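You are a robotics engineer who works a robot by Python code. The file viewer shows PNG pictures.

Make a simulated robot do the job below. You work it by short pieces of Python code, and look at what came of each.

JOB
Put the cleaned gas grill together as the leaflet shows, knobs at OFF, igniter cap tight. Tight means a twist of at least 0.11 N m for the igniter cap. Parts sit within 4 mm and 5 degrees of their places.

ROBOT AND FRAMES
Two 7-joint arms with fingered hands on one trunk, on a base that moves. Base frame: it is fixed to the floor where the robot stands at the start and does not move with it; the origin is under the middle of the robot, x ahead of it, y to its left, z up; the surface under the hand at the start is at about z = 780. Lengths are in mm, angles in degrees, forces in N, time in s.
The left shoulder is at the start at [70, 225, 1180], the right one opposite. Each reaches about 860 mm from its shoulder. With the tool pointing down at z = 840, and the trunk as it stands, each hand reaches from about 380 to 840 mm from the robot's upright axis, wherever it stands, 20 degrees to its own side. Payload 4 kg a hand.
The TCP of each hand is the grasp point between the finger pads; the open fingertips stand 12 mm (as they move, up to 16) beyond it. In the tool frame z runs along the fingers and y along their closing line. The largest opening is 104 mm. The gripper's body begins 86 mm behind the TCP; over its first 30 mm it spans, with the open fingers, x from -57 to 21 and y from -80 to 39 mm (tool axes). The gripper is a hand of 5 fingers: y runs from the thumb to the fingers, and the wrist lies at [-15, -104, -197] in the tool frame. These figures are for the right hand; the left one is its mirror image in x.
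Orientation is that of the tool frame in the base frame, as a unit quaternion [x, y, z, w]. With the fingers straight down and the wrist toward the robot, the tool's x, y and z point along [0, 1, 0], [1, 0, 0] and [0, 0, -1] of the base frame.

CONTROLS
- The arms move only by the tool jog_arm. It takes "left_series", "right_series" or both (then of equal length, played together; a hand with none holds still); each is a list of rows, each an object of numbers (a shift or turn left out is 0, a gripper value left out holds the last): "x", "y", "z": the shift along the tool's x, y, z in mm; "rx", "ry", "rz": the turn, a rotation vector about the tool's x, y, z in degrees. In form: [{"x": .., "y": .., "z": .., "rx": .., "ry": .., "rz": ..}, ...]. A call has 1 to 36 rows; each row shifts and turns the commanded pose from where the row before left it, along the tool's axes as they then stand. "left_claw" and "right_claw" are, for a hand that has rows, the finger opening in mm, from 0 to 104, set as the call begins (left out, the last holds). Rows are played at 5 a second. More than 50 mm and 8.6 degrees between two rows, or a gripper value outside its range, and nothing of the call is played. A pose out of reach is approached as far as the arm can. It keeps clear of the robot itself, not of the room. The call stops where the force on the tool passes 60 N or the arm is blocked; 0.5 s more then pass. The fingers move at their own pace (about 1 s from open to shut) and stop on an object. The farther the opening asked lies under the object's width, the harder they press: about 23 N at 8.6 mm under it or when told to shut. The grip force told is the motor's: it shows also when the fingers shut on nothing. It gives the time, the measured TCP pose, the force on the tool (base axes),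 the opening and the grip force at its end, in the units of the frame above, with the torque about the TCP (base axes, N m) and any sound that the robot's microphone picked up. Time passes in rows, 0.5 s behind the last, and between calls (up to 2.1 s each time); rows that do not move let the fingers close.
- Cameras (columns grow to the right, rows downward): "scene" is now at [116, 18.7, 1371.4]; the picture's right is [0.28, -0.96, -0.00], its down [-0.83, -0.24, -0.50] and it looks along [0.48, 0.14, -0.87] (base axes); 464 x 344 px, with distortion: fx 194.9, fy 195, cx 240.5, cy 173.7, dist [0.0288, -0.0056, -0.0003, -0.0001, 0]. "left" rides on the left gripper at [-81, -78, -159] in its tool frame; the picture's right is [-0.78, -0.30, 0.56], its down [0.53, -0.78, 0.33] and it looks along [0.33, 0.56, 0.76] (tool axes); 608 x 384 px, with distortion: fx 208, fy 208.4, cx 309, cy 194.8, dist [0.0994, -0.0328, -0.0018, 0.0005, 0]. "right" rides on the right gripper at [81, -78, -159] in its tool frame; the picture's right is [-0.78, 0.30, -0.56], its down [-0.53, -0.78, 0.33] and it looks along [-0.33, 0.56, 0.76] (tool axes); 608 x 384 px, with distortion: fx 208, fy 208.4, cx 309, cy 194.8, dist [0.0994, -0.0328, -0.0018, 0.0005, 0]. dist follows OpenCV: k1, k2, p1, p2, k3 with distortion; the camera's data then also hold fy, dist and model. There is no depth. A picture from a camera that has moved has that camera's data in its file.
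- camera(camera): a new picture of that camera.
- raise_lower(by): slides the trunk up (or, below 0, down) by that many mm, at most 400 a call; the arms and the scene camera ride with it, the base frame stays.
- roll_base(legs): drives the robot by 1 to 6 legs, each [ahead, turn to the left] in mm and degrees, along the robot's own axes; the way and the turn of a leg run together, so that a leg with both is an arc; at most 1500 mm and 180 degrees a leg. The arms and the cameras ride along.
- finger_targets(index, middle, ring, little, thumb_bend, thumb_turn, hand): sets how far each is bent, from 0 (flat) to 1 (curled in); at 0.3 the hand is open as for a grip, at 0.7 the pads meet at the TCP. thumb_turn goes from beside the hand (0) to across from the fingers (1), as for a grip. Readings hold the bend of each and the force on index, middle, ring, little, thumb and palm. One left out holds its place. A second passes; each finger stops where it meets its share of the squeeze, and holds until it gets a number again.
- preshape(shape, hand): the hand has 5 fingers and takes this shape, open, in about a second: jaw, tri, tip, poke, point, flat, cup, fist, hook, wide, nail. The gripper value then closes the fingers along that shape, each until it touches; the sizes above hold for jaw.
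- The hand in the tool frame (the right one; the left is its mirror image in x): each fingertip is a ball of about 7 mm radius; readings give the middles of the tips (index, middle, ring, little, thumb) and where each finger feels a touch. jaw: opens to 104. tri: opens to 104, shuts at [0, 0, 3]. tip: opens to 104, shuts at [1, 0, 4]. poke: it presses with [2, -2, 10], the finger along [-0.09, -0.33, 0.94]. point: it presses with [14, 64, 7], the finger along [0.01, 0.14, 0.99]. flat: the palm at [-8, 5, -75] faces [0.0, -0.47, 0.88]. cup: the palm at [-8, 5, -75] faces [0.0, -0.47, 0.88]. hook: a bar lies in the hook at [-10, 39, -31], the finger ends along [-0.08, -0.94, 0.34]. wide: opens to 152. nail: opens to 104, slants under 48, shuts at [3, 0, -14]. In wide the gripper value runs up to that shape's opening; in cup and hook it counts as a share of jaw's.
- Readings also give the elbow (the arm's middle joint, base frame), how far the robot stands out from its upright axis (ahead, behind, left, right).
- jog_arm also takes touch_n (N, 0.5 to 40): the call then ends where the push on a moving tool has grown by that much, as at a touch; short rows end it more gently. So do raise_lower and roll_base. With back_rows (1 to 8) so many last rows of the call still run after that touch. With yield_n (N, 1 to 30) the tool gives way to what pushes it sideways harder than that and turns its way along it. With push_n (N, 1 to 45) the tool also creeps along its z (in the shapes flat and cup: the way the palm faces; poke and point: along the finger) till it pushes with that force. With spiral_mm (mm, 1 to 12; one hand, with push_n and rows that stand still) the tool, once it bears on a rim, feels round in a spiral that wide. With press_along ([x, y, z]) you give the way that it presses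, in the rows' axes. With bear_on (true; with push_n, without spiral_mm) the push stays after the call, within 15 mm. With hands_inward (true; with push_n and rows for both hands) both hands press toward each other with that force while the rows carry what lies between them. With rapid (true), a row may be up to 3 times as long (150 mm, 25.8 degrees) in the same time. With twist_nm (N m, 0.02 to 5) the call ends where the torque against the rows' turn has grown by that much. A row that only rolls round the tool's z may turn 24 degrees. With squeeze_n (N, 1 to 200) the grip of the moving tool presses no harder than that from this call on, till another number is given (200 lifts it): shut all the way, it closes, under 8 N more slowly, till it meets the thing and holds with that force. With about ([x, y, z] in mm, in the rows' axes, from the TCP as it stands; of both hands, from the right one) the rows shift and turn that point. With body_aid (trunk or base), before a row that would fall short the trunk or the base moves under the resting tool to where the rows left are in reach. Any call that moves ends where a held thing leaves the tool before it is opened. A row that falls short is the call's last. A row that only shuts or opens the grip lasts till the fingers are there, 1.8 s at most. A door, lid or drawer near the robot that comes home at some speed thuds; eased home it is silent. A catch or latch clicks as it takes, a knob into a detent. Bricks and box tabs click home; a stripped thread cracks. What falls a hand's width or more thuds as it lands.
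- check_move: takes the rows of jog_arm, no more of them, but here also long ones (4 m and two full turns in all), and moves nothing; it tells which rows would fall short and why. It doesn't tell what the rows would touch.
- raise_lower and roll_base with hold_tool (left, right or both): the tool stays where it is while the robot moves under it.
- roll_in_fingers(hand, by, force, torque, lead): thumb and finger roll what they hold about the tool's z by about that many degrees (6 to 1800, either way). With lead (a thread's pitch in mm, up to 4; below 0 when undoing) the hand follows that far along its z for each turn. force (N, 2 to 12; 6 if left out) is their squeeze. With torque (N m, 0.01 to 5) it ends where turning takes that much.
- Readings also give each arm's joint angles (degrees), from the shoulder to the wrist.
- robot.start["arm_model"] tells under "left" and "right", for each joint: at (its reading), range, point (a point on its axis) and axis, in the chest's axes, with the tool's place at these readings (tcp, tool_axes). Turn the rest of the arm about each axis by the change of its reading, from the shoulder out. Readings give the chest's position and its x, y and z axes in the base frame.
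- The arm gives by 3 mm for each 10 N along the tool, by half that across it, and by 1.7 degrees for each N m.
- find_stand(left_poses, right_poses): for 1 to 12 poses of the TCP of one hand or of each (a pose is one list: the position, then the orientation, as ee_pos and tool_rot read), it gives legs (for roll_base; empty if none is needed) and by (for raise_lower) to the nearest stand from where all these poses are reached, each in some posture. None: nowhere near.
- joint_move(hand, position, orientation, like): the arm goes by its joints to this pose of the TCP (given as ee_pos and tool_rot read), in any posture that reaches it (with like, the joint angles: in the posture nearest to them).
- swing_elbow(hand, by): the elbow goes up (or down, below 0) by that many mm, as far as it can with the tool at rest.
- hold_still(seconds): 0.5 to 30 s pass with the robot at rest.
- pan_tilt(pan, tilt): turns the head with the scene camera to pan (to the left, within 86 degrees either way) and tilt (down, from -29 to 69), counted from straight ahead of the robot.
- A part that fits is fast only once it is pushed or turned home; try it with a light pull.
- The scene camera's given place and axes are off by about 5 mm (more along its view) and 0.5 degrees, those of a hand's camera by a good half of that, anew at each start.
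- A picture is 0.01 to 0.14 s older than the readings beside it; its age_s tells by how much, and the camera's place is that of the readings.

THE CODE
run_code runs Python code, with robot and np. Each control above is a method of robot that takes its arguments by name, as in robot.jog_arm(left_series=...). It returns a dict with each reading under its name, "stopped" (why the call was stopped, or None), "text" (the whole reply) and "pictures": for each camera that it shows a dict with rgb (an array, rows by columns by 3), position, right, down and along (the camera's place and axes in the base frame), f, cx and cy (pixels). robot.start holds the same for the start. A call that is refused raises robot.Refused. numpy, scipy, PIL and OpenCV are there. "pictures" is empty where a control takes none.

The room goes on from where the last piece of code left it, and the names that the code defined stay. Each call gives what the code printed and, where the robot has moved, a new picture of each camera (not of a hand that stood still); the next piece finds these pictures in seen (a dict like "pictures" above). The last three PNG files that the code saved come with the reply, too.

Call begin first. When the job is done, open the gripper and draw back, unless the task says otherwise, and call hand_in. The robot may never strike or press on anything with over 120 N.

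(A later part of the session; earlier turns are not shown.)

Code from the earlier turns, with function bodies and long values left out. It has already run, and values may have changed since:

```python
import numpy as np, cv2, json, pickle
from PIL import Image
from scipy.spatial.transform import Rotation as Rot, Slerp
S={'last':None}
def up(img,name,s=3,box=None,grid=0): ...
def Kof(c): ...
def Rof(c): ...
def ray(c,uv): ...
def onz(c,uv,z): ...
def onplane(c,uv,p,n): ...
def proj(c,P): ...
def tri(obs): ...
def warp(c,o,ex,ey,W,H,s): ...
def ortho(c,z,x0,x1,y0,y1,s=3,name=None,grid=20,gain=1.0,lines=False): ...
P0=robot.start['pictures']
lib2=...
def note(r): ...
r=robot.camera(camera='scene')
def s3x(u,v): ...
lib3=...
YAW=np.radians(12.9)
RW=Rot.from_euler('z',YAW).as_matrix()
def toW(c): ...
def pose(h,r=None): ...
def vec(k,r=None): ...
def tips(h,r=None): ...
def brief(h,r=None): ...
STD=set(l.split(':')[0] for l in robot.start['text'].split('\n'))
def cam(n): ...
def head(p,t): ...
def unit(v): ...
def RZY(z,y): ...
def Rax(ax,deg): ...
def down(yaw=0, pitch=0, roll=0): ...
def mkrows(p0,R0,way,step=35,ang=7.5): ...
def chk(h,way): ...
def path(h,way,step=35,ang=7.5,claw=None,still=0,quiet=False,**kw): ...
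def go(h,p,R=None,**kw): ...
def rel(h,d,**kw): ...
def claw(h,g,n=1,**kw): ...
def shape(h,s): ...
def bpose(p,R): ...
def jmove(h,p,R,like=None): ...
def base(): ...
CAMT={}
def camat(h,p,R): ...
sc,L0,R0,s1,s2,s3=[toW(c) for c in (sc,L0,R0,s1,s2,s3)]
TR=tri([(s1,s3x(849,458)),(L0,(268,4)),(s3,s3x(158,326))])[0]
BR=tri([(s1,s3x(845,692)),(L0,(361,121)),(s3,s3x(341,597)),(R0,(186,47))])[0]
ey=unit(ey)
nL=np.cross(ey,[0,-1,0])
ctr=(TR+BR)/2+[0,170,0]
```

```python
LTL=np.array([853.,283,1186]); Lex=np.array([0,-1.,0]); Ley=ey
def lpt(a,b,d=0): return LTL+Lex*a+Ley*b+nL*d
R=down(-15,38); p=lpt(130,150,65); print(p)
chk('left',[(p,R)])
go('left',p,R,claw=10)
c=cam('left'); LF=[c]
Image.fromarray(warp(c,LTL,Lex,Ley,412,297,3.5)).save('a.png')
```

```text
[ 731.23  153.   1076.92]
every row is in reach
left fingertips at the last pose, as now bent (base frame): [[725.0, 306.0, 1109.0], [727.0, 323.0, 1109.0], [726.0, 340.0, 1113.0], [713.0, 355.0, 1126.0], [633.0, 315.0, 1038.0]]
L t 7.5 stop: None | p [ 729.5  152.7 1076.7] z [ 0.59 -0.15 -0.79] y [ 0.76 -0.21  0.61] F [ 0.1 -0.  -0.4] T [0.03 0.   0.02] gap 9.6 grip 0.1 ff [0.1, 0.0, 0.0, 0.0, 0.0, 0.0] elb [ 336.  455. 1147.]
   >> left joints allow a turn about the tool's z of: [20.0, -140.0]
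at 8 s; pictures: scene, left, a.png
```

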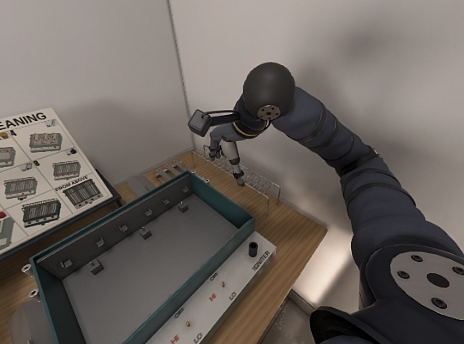

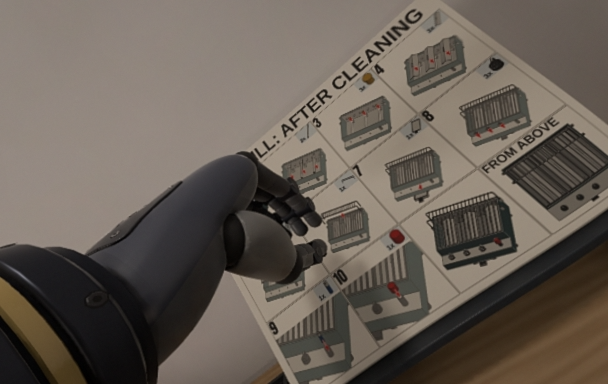

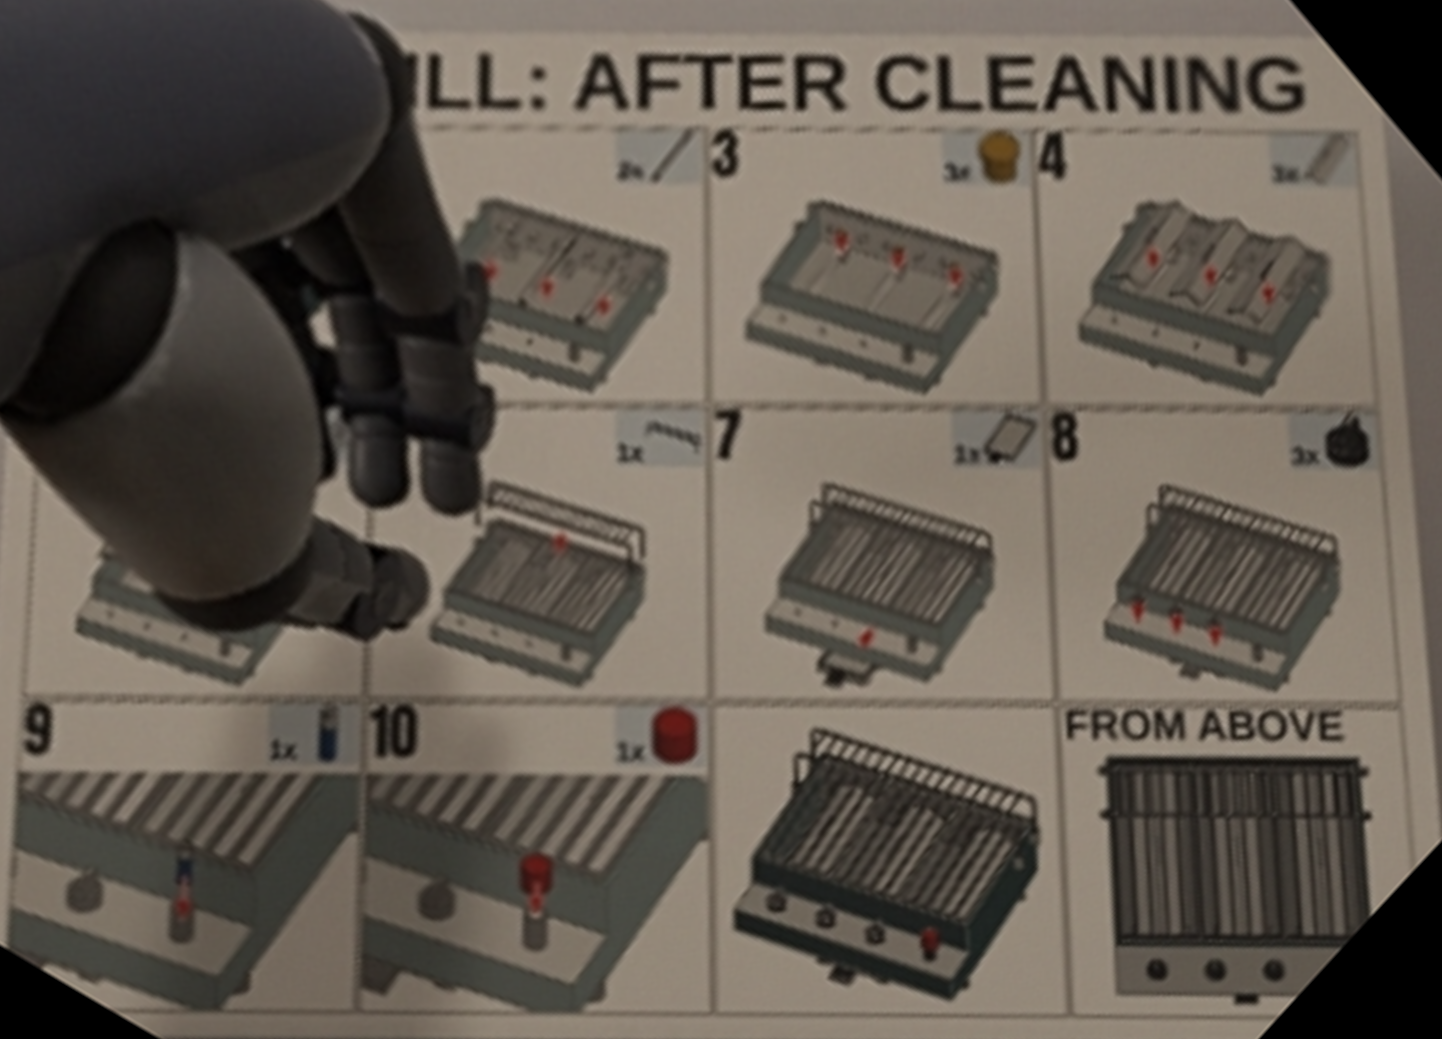

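```python
def lfuv(X,Y): return proj(LF[0],lpt(X/3.5,Y/3.5))
print(tri([(LF[0],(429,-3)),(s1,s3x(849,458)),(s3,s3x(158,326))]))
R=down(-15,38)
for a,b in ((-10,150),(0,70)):
    p=lpt(a,b,60); go('left',p,R,quiet=True); LF.append(cam('left'))
brief('left')
up(LF[1],'a.png',3,(270,0,608,384));up(LF[2],'b.png',3,(270,0,608,384))
```

```text
(array([ 881.99, -132.35, 1173.04]), [3.1, 0.2, 1.5])
L t 9.9 stop: None | p [ 771.2  283.6 1147.4] z [ 0.59 -0.16 -0.79] y [ 0.76 -0.2   0.62] F [0.4 0.4 0.2] T [0.03 0.   0.01] gap 9.6 grip 0.1 ff [0.0, 0.0, 0.0, 0.1, 0.0, 0.0] elb [ 297.  479. 1184.]
   >> left joints allow a turn about the tool's z of: [0.0, -170.0]
at 10 s; pictures: scene, left, a.png, b.png
```

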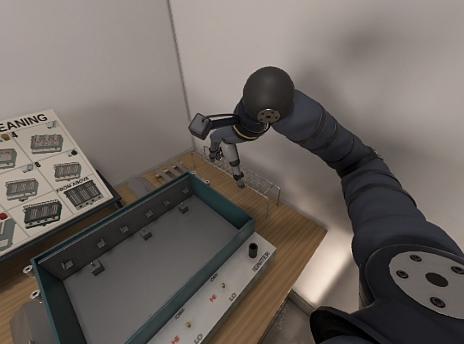

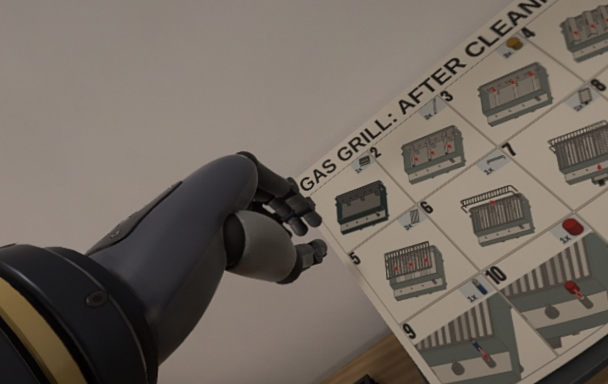

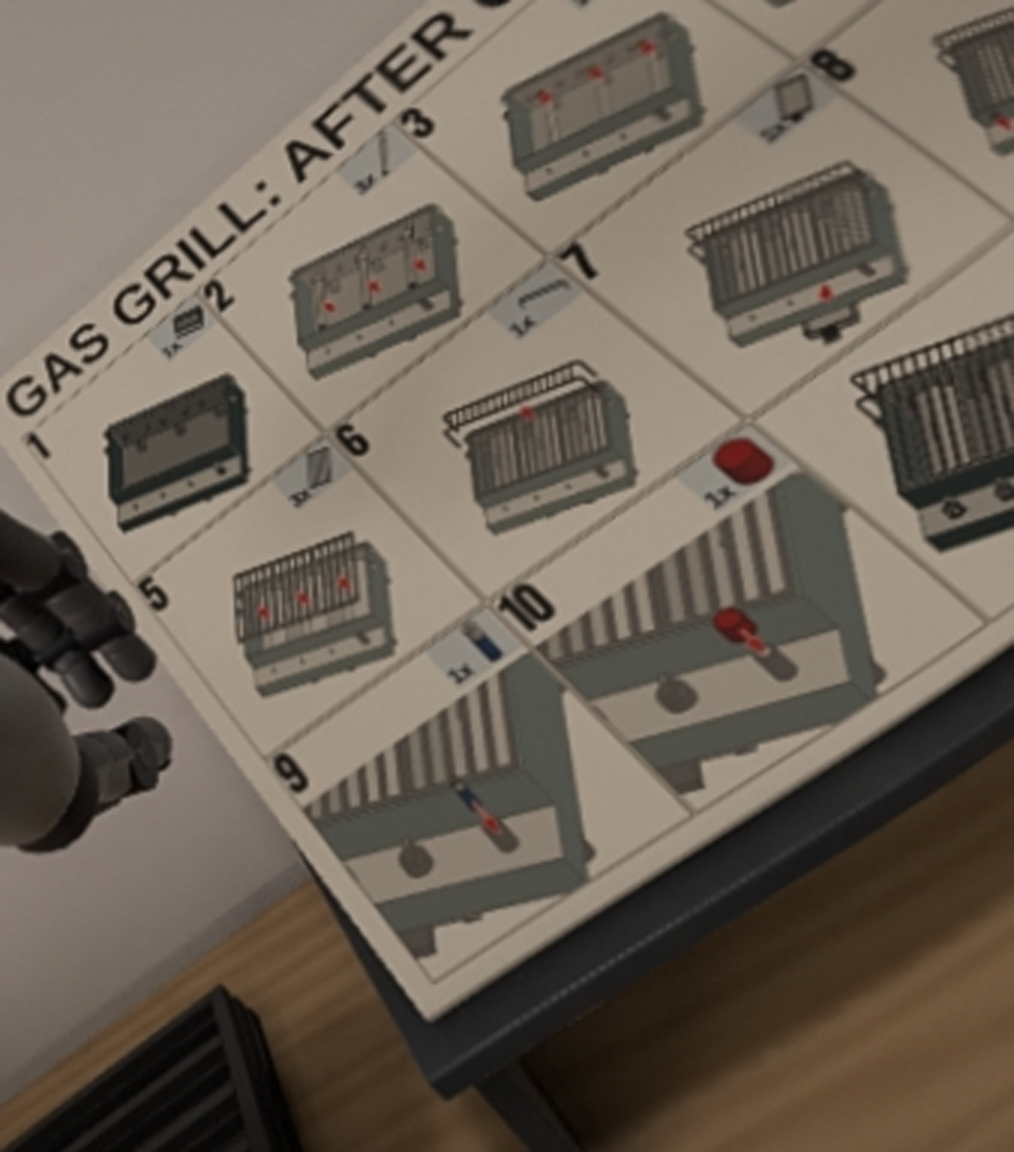

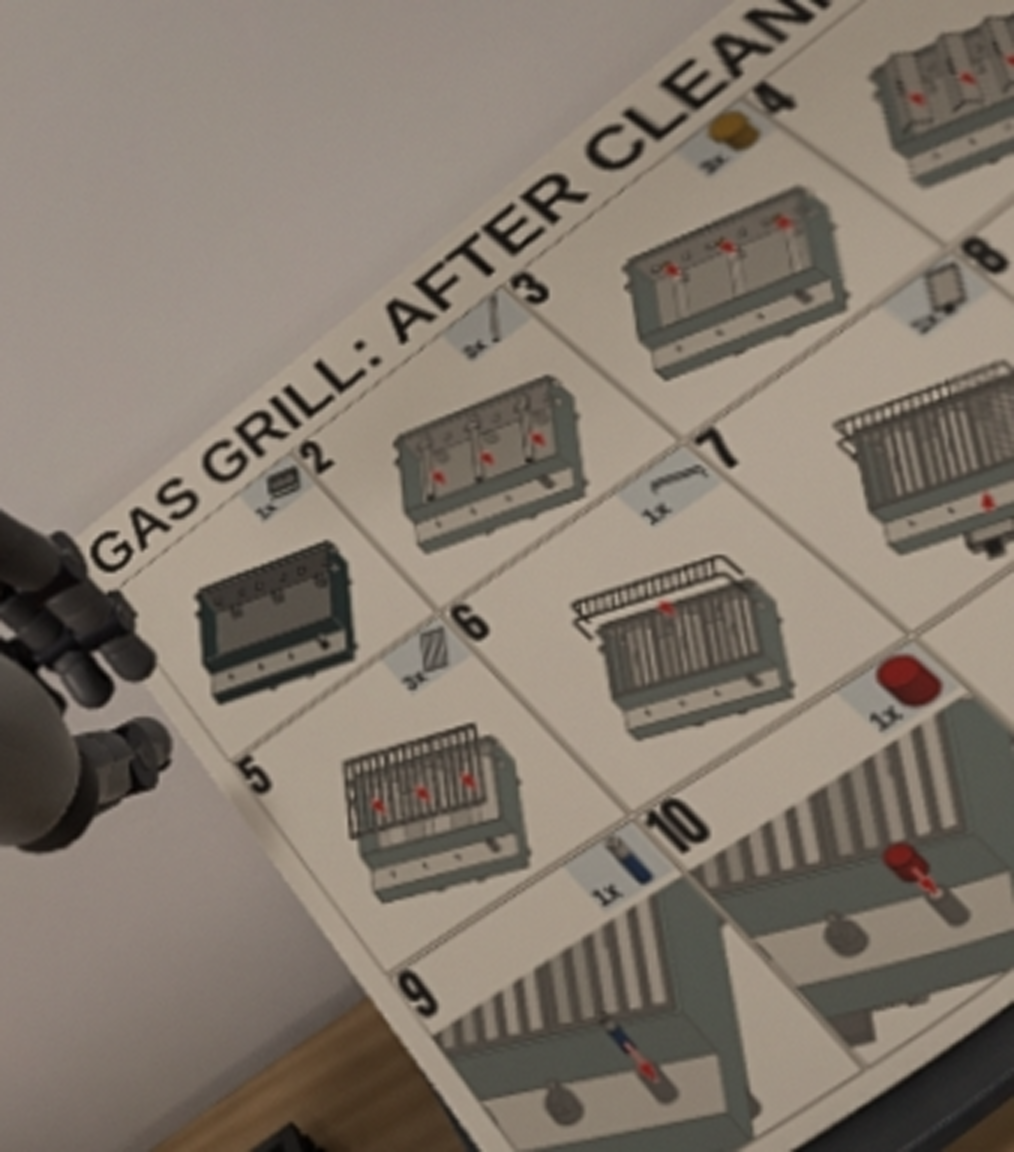

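```python
def cr(u,v,s,x0,y0): return ((u+.5)/s-.5+x0,(v+.5)/s-.5+y0)
pts=[tri([(LF[1],cr(553,256,3,270,0)),(LF[2],cr(686,440,3,270,0)),(LF[0],lfuv(711,407))]),
tri([(LF[1],cr(749,418,3,270,0)),(LF[2],cr(913,634,3,270,0)),(LF[0],lfuv(713,701))]),
tri([(LF[1],cr(802,62,3,270,0)),(LF[2],cr(949,245,3,270,0)),(LF[0],lfuv(1044,407))]),
tri([(LF[1],cr(692,815,3,270,0)),(LF[2],cr(862,1070,3,270,0)),(LF[0],lfuv(357,1008))]),
tri([(LF[1],cr(396,124,3,270,0)),(LF[2],cr(507,291,3,270,0)),(LF[0],lfuv(706,128))]),
tri([(LF[1],cr(484,596,3,270,0)),(LF[2],cr(633,815,3,270,0)),(LF[0],lfuv(365,699))])]
for p in pts: print(p)
A=np.array([p[0] for p in pts]); m=A.mean(0); n=np.linalg.svd(A-m)[2][2]; n*=np.sign(n[2]); print(n,m)
nL=n; Lex=unit(np.array([0,-1,0])+n*n[1]); Ley=np.cross(Lex,n); Ley*=-np.sign(Ley[2])
LTL=pts[4][0]-Lex*210-Ley*30; print(LTL,Ley)
def gam(im,g=1.35): return np.clip(im.astype(float)*g,0,255).astype(np.uint8)
Image.fromarray(gam(warp(LF[1],LTL+Ley*20,Lex,Ley,220,190,6.5))).save('a.png')
Image.fromarray(gam(warp(LF[2],LTL+Ley*20+Lex*105,Lex,Ley,220,110,6.5))).save('b.png')
Image.fromarray(gam(warp(LF[1],LTL+Ley*195,Lex,Ley,220,110,6.5))).save('c.png')
```

```text
(array([ 816.38,   77.69, 1076.99]), [1.5, 1.4, 0.4])
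(array([ 772.96,   78.35, 1001.69]), [1.6, 1.6, 0.3])
(array([ 816.55,  -22.69, 1076.69]), [2.4, 1.7, 0.9])
(array([730.87, 180.45, 925.97]), [1.7, 1.3, 0.5])
(array([ 856.48,   79.19, 1151.19]), [1.2, 1.4, 1.2])
(array([ 772.2 ,  179.19, 1003.92]), [1.0, 1.2, 0.9])
[-0.87 -0.01  0.48] [ 794.24   95.36 1039.41]
[ 868.51  289.17 1178.82] [-0.48  0.   -0.87]
at 10 s; pictures: a.png, b.png, c.png
```

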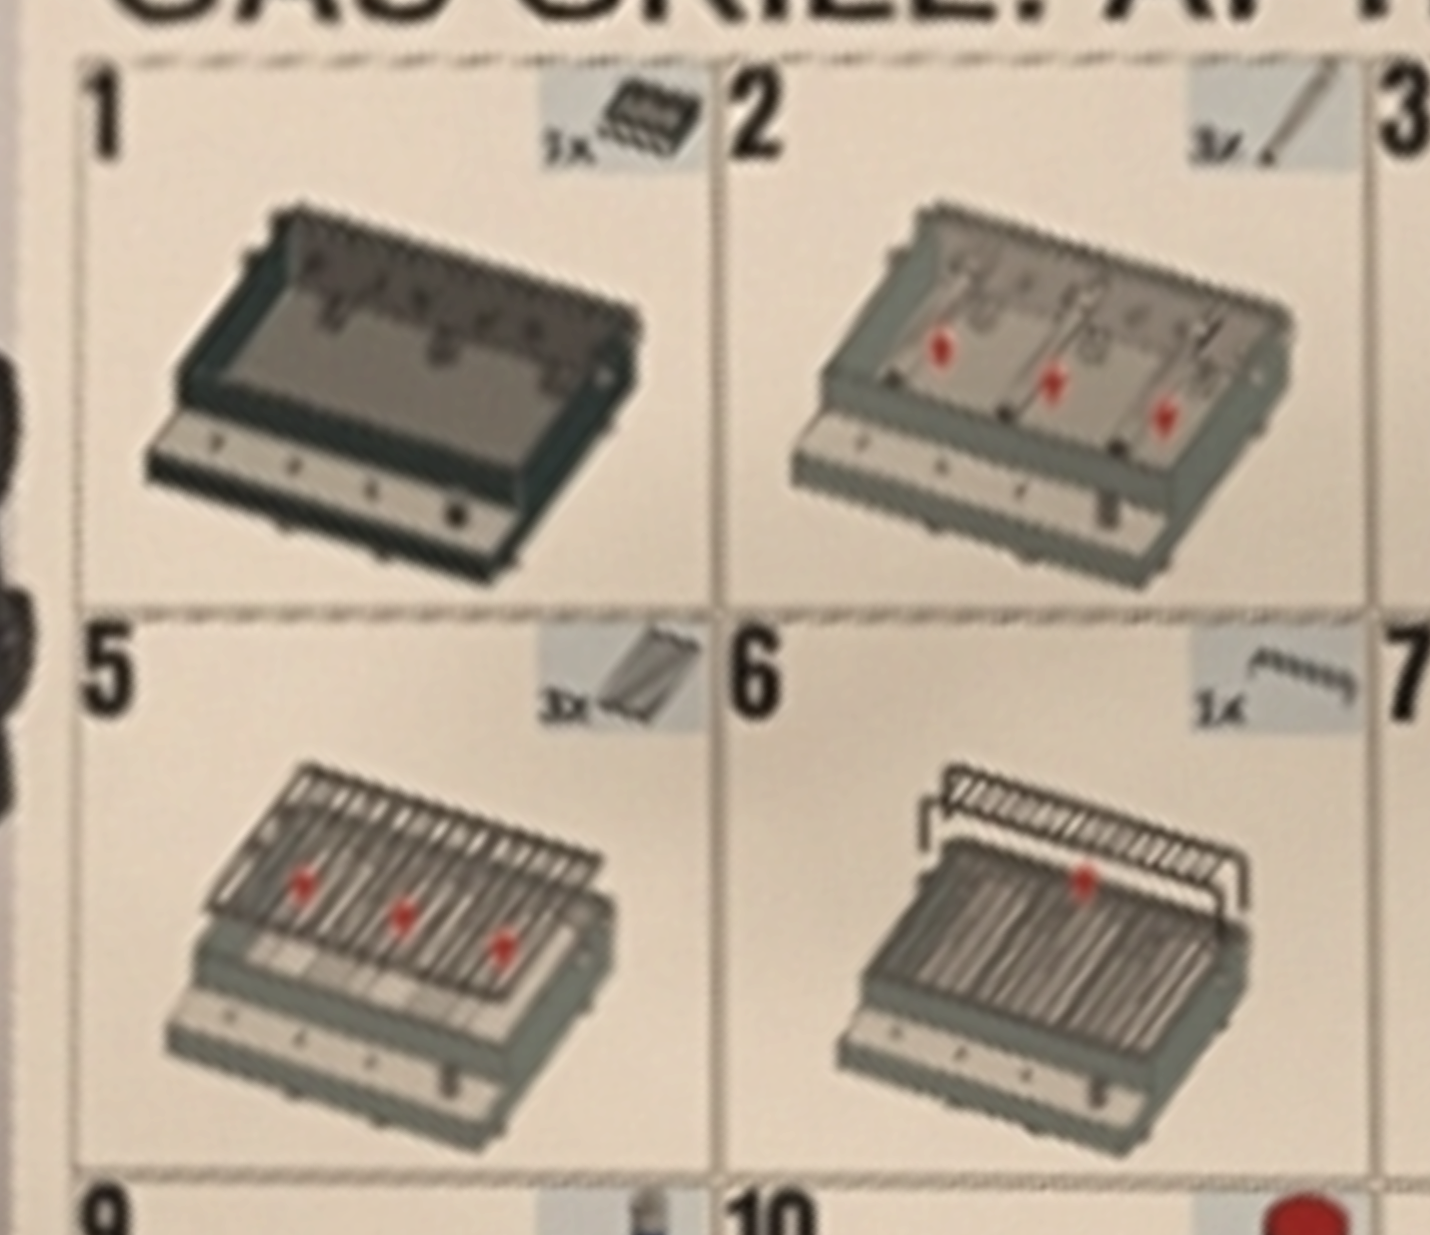

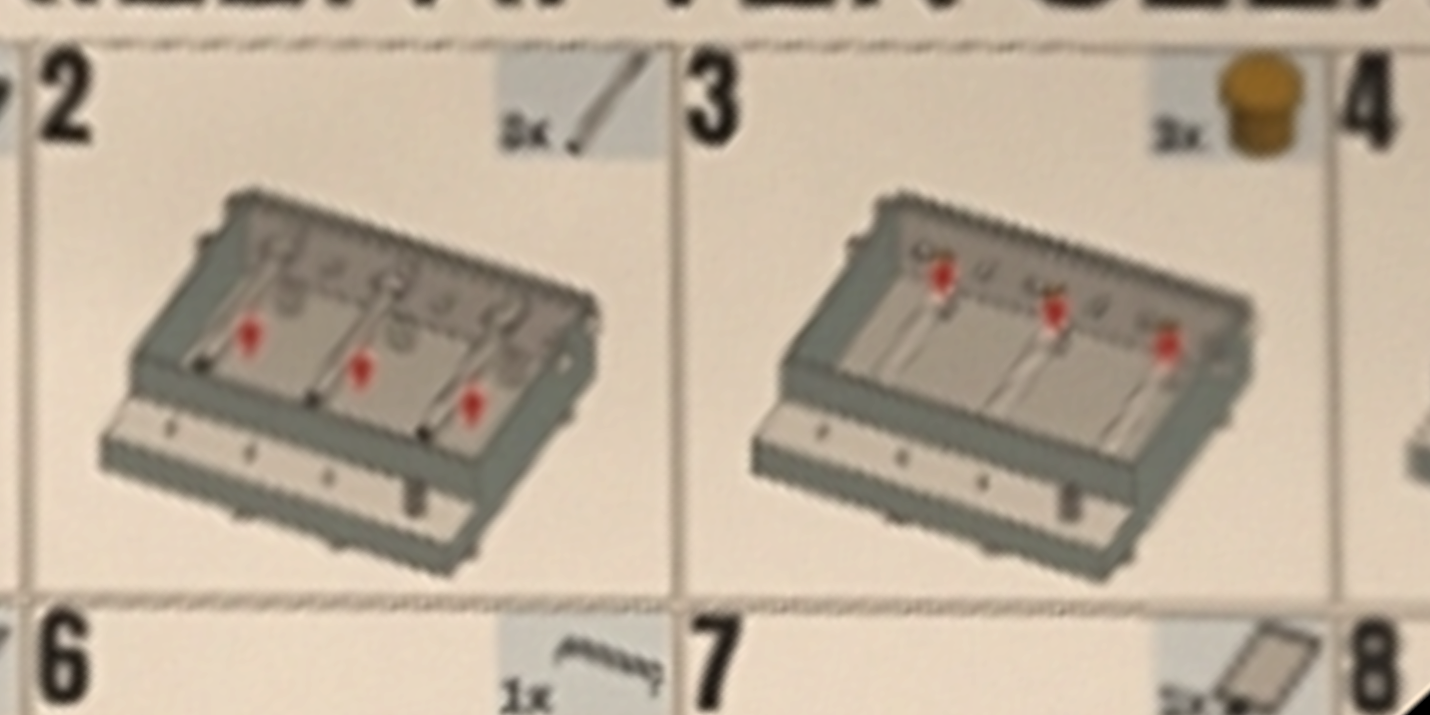

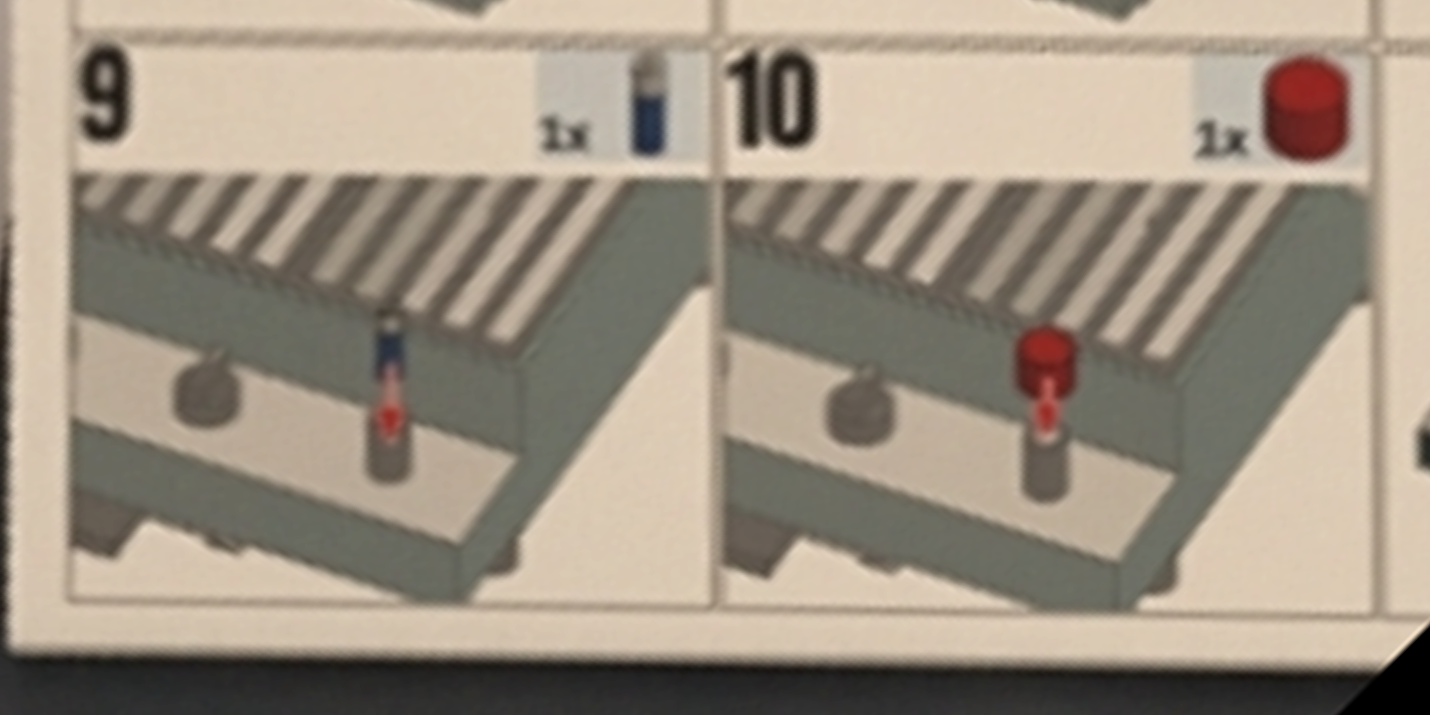

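```python
R=down(-15,38)
for a,b in ((215,70),(215,170)):
    p=lpt(a,b,50); go('left',p,R,quiet=True); LF.append(cam('left'))
brief('left')
Image.fromarray(gam(warp(LF[3],LTL+Ley*20+Lex*205,Lex,Ley,220,190,6.5))).save('a.png')
Image.fromarray(gam(warp(LF[4],LTL+Ley*110+Lex*205,Lex,Ley,220,190,6.5))).save('b.png')
```

```text
L t 13.5 stop: None | p [ 745.2   72.1 1056.8] z [ 0.59 -0.16 -0.79] y [ 0.76 -0.21  0.62] F [ 0.2 -0.3  0.6] T [-0.02  0.01  0.  ] gap 9.6 grip 0.1 ff [0.1, 0.1, 0.1, 0.1, 0.1, 0.0] elb [ 380.  401. 1131.]
   >> left joints allow a turn about the tool's z of: [40.0, -140.0]
at 14 s; pictures: scene, left, a.png, b.png
```

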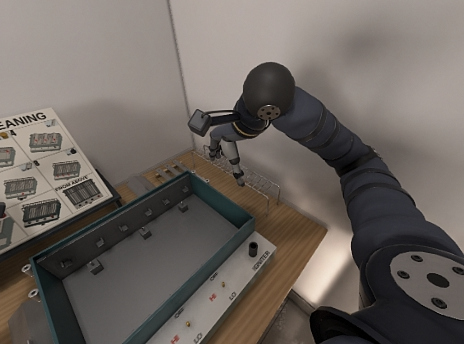

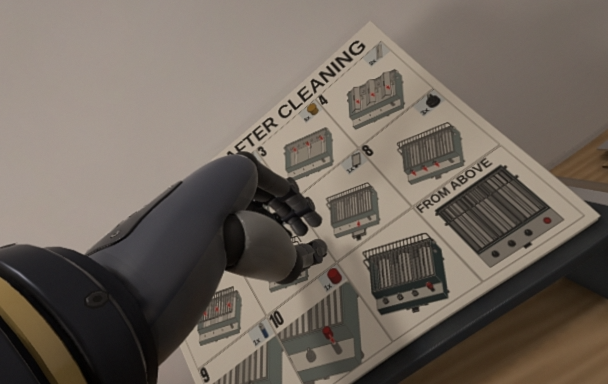

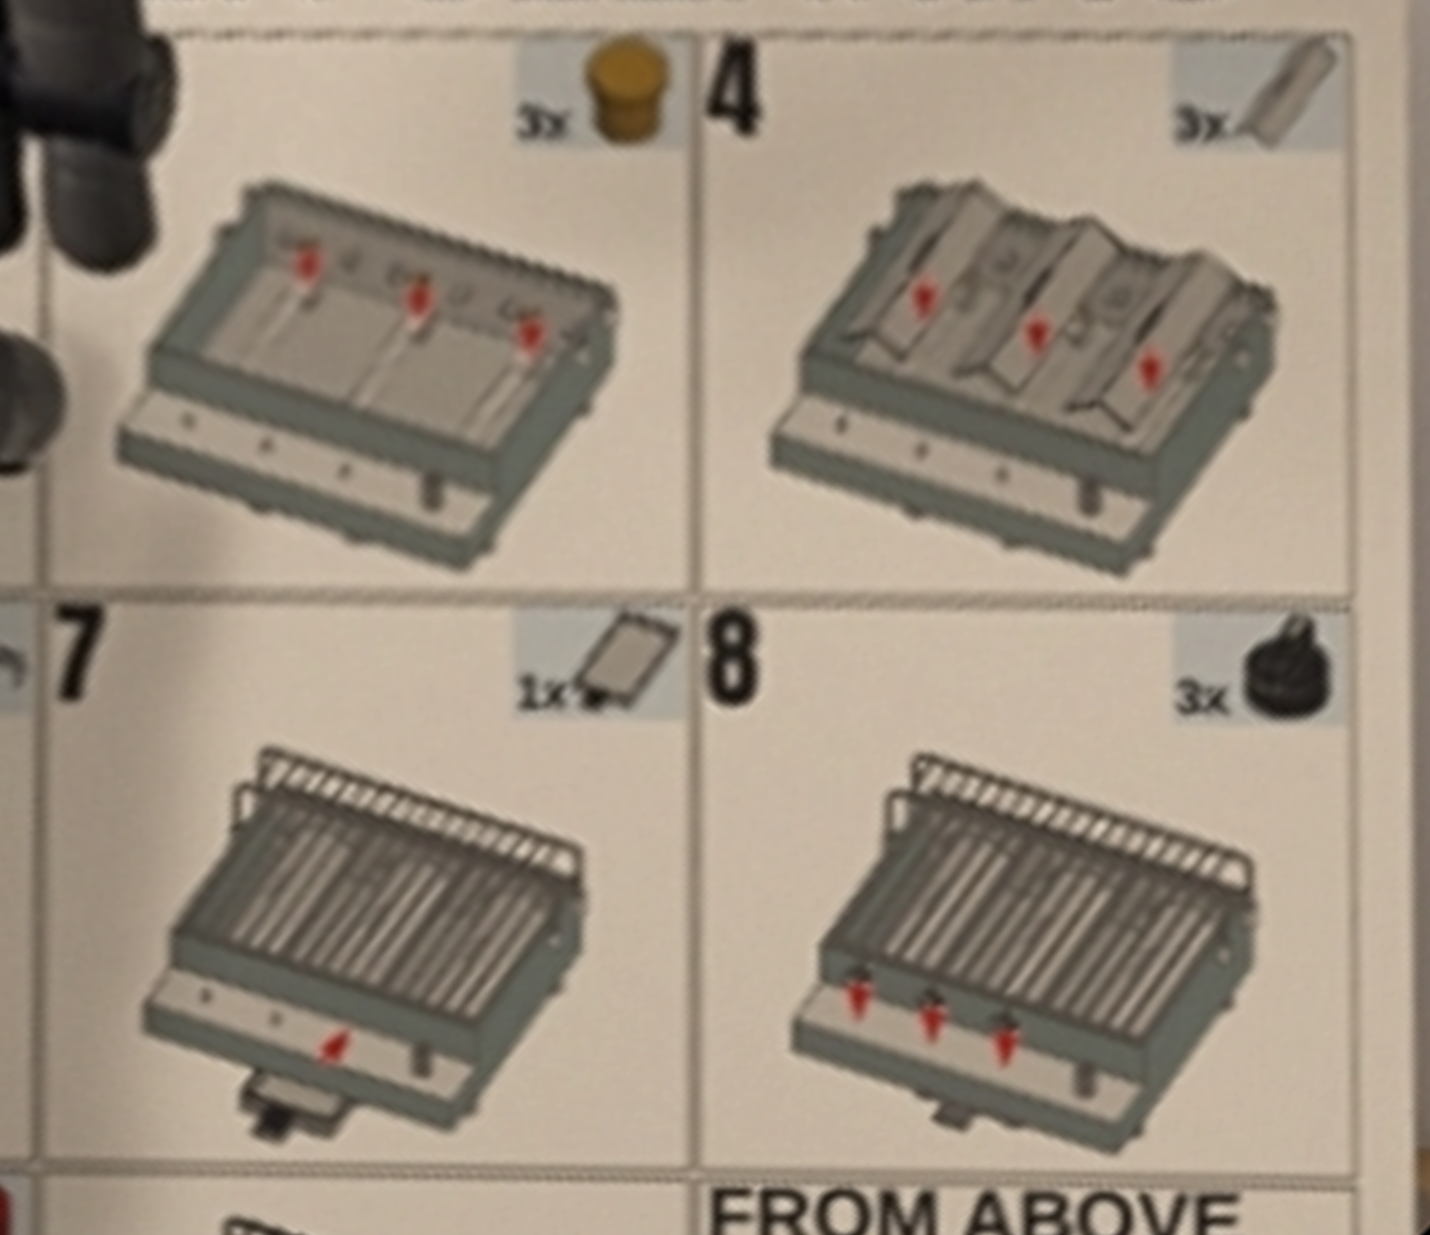

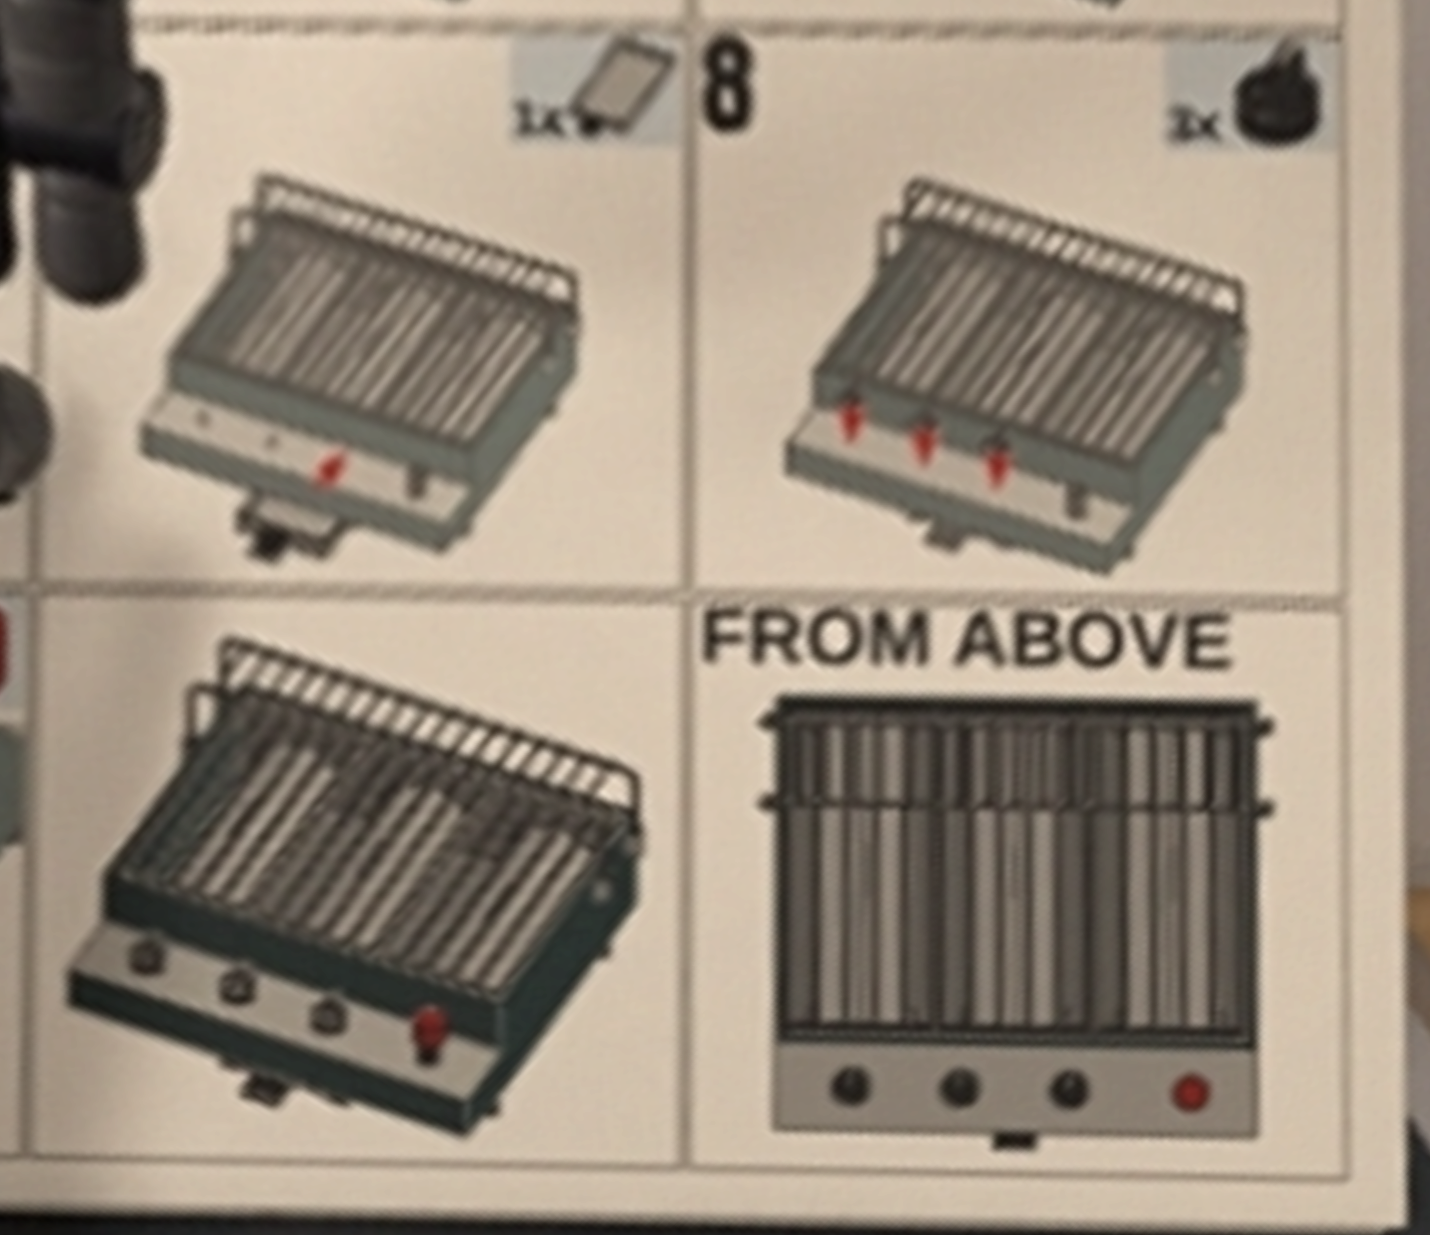

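```python
V=[]
def look(h,p,R,**kw):
    r=go(h,p,R,quiet=True,**kw); c=cam(h); c['hand']=h; V.append(c); brief(h); print('view',len(V)-1); return c
go('left',[600,70,1080],down(-20,10),quiet=True)
chk('left',[([520,30,1010],down(-45,0)),([480,-20,1000],down(-90,0))])
c=look('left',[520,30,1010],down(-45,0)); up(c,'a.png',2)
c=look('left',[480,-20,1000],down(-90,0)); up(c,'b.png',2)
s=head(13,60); up(s,'c.png',3)
```

```text
every row is in reach
left fingertips at the last pose, as now bent (base frame): [[469.0, 73.0, 995.0], [486.0, 77.0, 995.0], [502.0, 80.0, 999.0], [517.0, 82.0, 1011.0], [469.0, 99.0, 996.0]]
L t 16.4 stop: None | p [ 517.5   28.1 1010.9] z [-0. -0. -1.] y [ 0.7  -0.71 -0.  ] F [-0.1  0.2  0.1] T [-0.01  0.03  0.  ] gap 9.6 grip 0.0 ff [0.0, 0.1, 0.0, 0.1, 0.0, 0.0] elb [ 375.  410. 1174.]
   >> left joints allow a turn about the tool's z of: [200.0, -160.0]
view 0
L t 17.9 stop: None | p [482.3 -18.5 998.6] z [ 0.  0. -1.] y [ 0. -1. -0.] F [-0.4  0.5 -0.8] T [0.02 0.05 0.01] gap 9.6 grip 0.1 ff [0.1, 0.1, 0.0, 0.0, 0.0, 0.0] elb [ 398.  378. 1159.]
   >> left joints allow a turn about the tool's z of: [160.0, -170.0]
view 1
at 19 s; pictures: scene, left, a.png, b.png, c.png
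```

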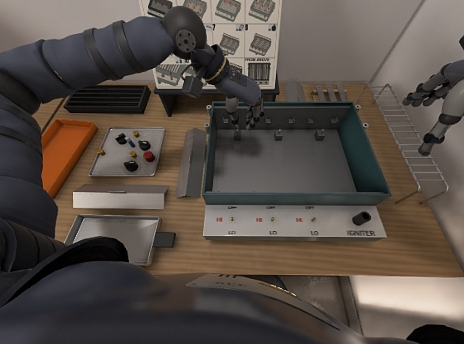

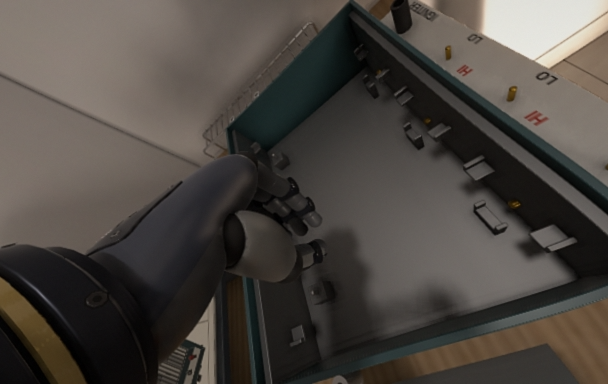

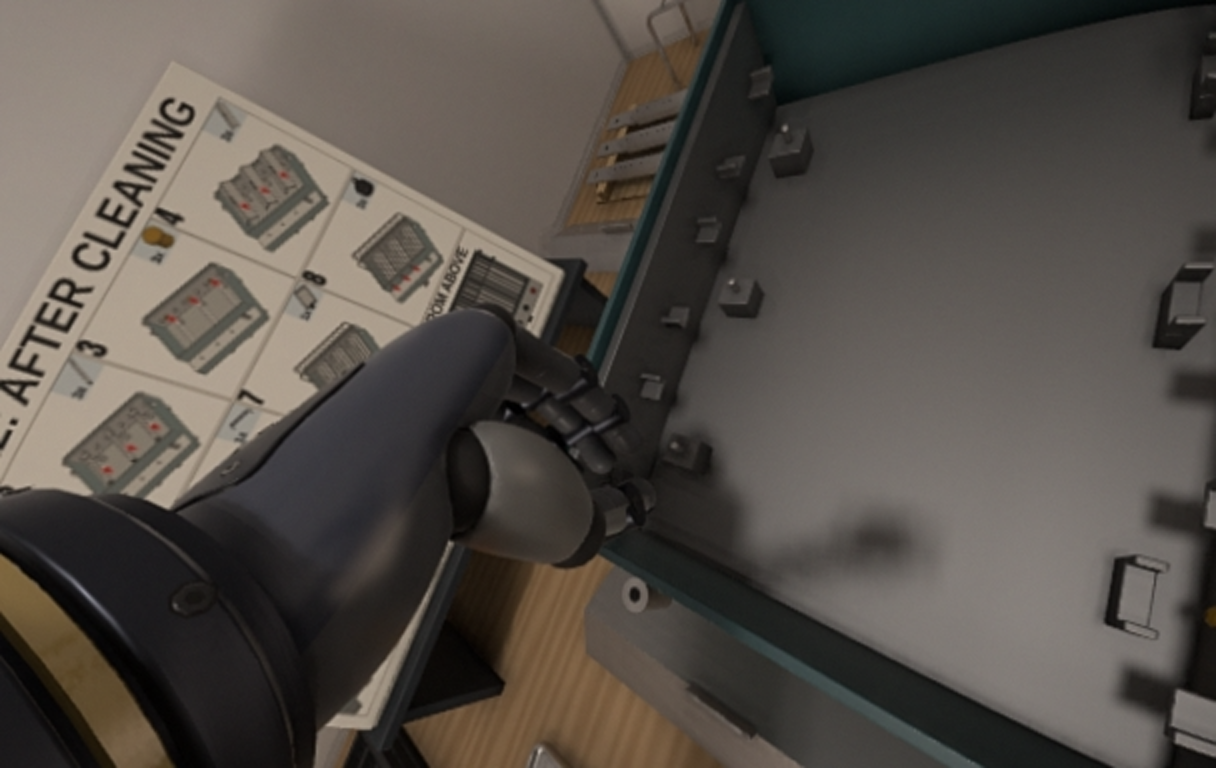

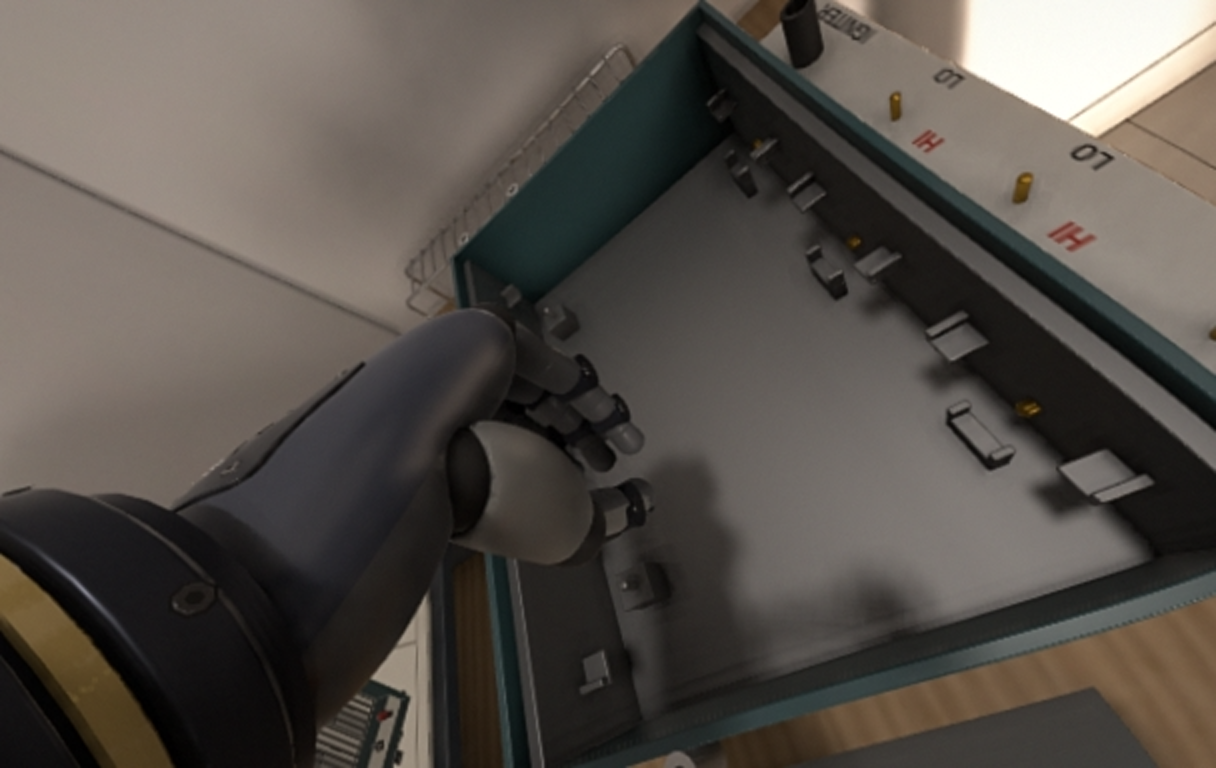

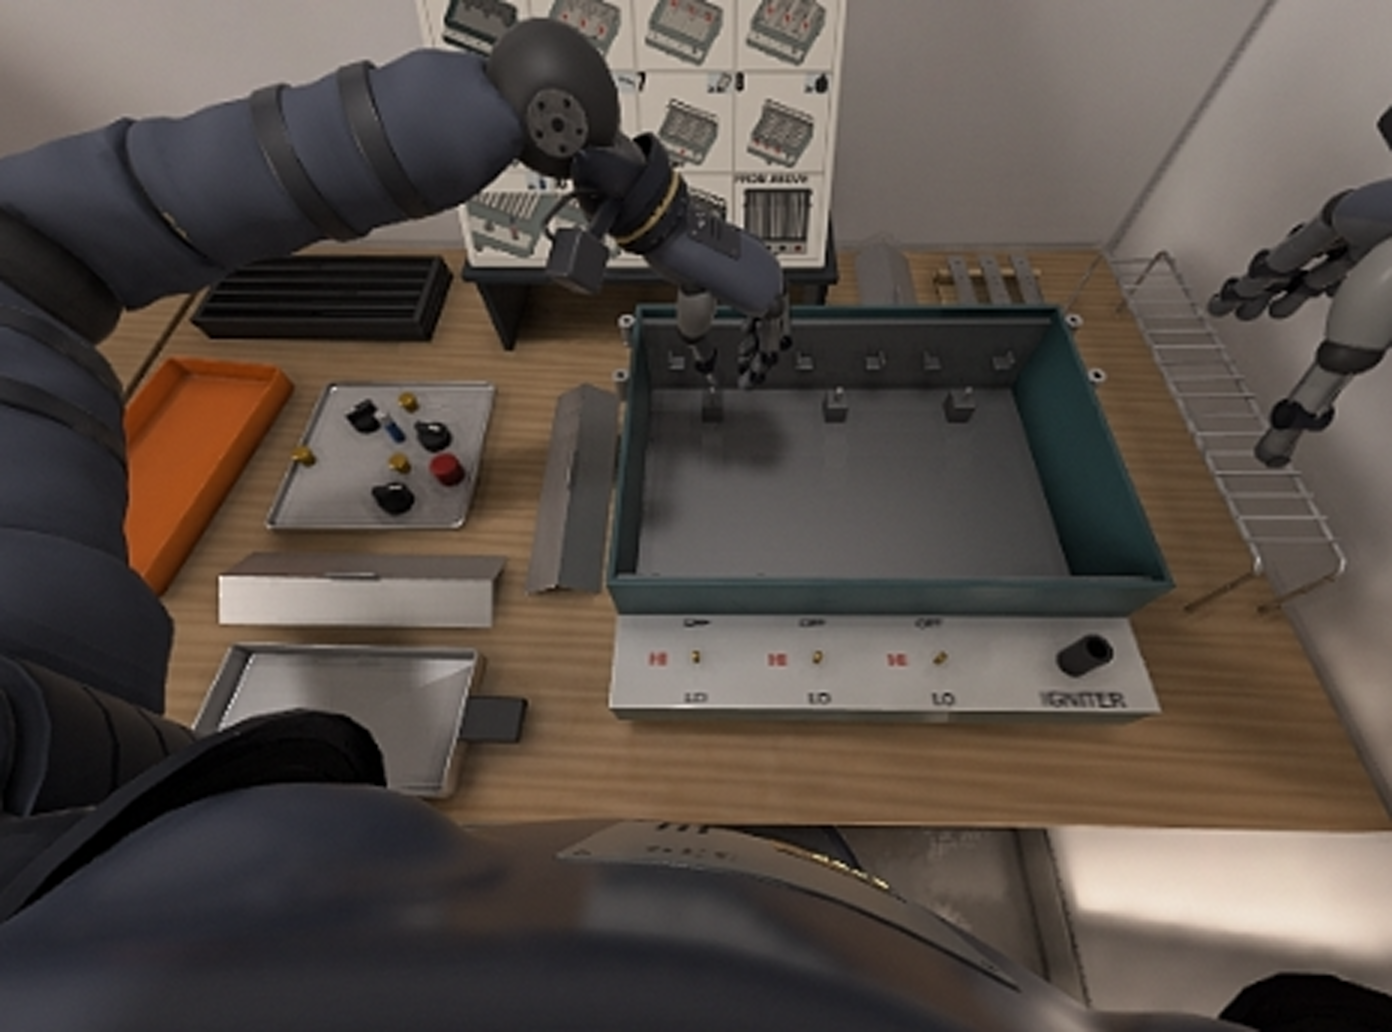

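```python
def look(h,p,R,**kw):
    r=go(h,p,R,quiet=True,**kw); note(robot.hold_still(seconds=0.5)); c=cam(h); c['hand']=h; V.append(c); brief(h); print('view',len(V)-1); return c
c=look('left',[500,-90,930],down(-90,0)); up(c,'a.png',3,(270,0,608,384))
c=look('left',[480,-170,930],down(-100,-10)); up(c,'b.png',3,(270,0,608,384))
go('left',[480,-100,1020],down(-90,0),quiet=True)
chk('left',[([280,60,1020],down(-120,0))])
c=look('left',[280,60,1020],down(-120,0)); up(c,'c.png',2)
```

```text
L t 21.0 stop: None | p [501.1 -93.4 927.8] z [ 0.  0. -1.] y [ 0.01 -1.   -0.  ] F [ 0.1 -0.7 -0.8] T [0.03 0.   0.  ] gap 9.6 grip 0.0 ff [0.0, 0.1, 0.1, 0.1, 0.1, 0.0] elb [ 425.  310. 1126.]
   >> left_mean force: [0.31, -0.25, -0.04] | right_mean force: [0.24, -0.17, -0.02]
view 2
L t 23.1 stop: None | p [ 478.4 -168.   931.9] z [ 0.03  0.17 -0.99] y [-0.18 -0.97 -0.17] F [-0.3 -0.2  0.1] T [-0.03 -0.02  0.02] gap 9.6 grip 0.1 ff [0.0, 0.0, 0.1, 0.0, 0.1, 0.0] elb [ 448.  204. 1144.]
   >> left_mean force: [-0.13, -0.1, -0.16] | right_mean force: [-0.23, -0.07, 0.15]
view 3
every row is in reach
left fingertips at the last pose, as now bent (base frame): [[251.0, 115.0, 1017.0], [267.0, 110.0, 1017.0], [282.0, 104.0, 1021.0], [297.0, 98.0, 1033.0], [264.0, 137.0, 1018.0]]
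L t 27.4 stop: None | p [ 281.8   63.  1021.7] z [-0. -0. -1.] y [-0.49 -0.87  0.  ] F [ 0.  -0.3  0. ] T [ 0.    0.   -0.01] gap 9.6 grip 0.1 ff [0.1, 0.1, 0.1, 0.1, 0.0, 0.0] elb [ 336.  450. 1165.]
   >> left_mean force: [-0.15, 0.28, -0.04] | right_mean force: [0.76, 0.12, -0.06]
view 4
at 27 s; pictures: scene, left, a.png, b.png, c.png
```

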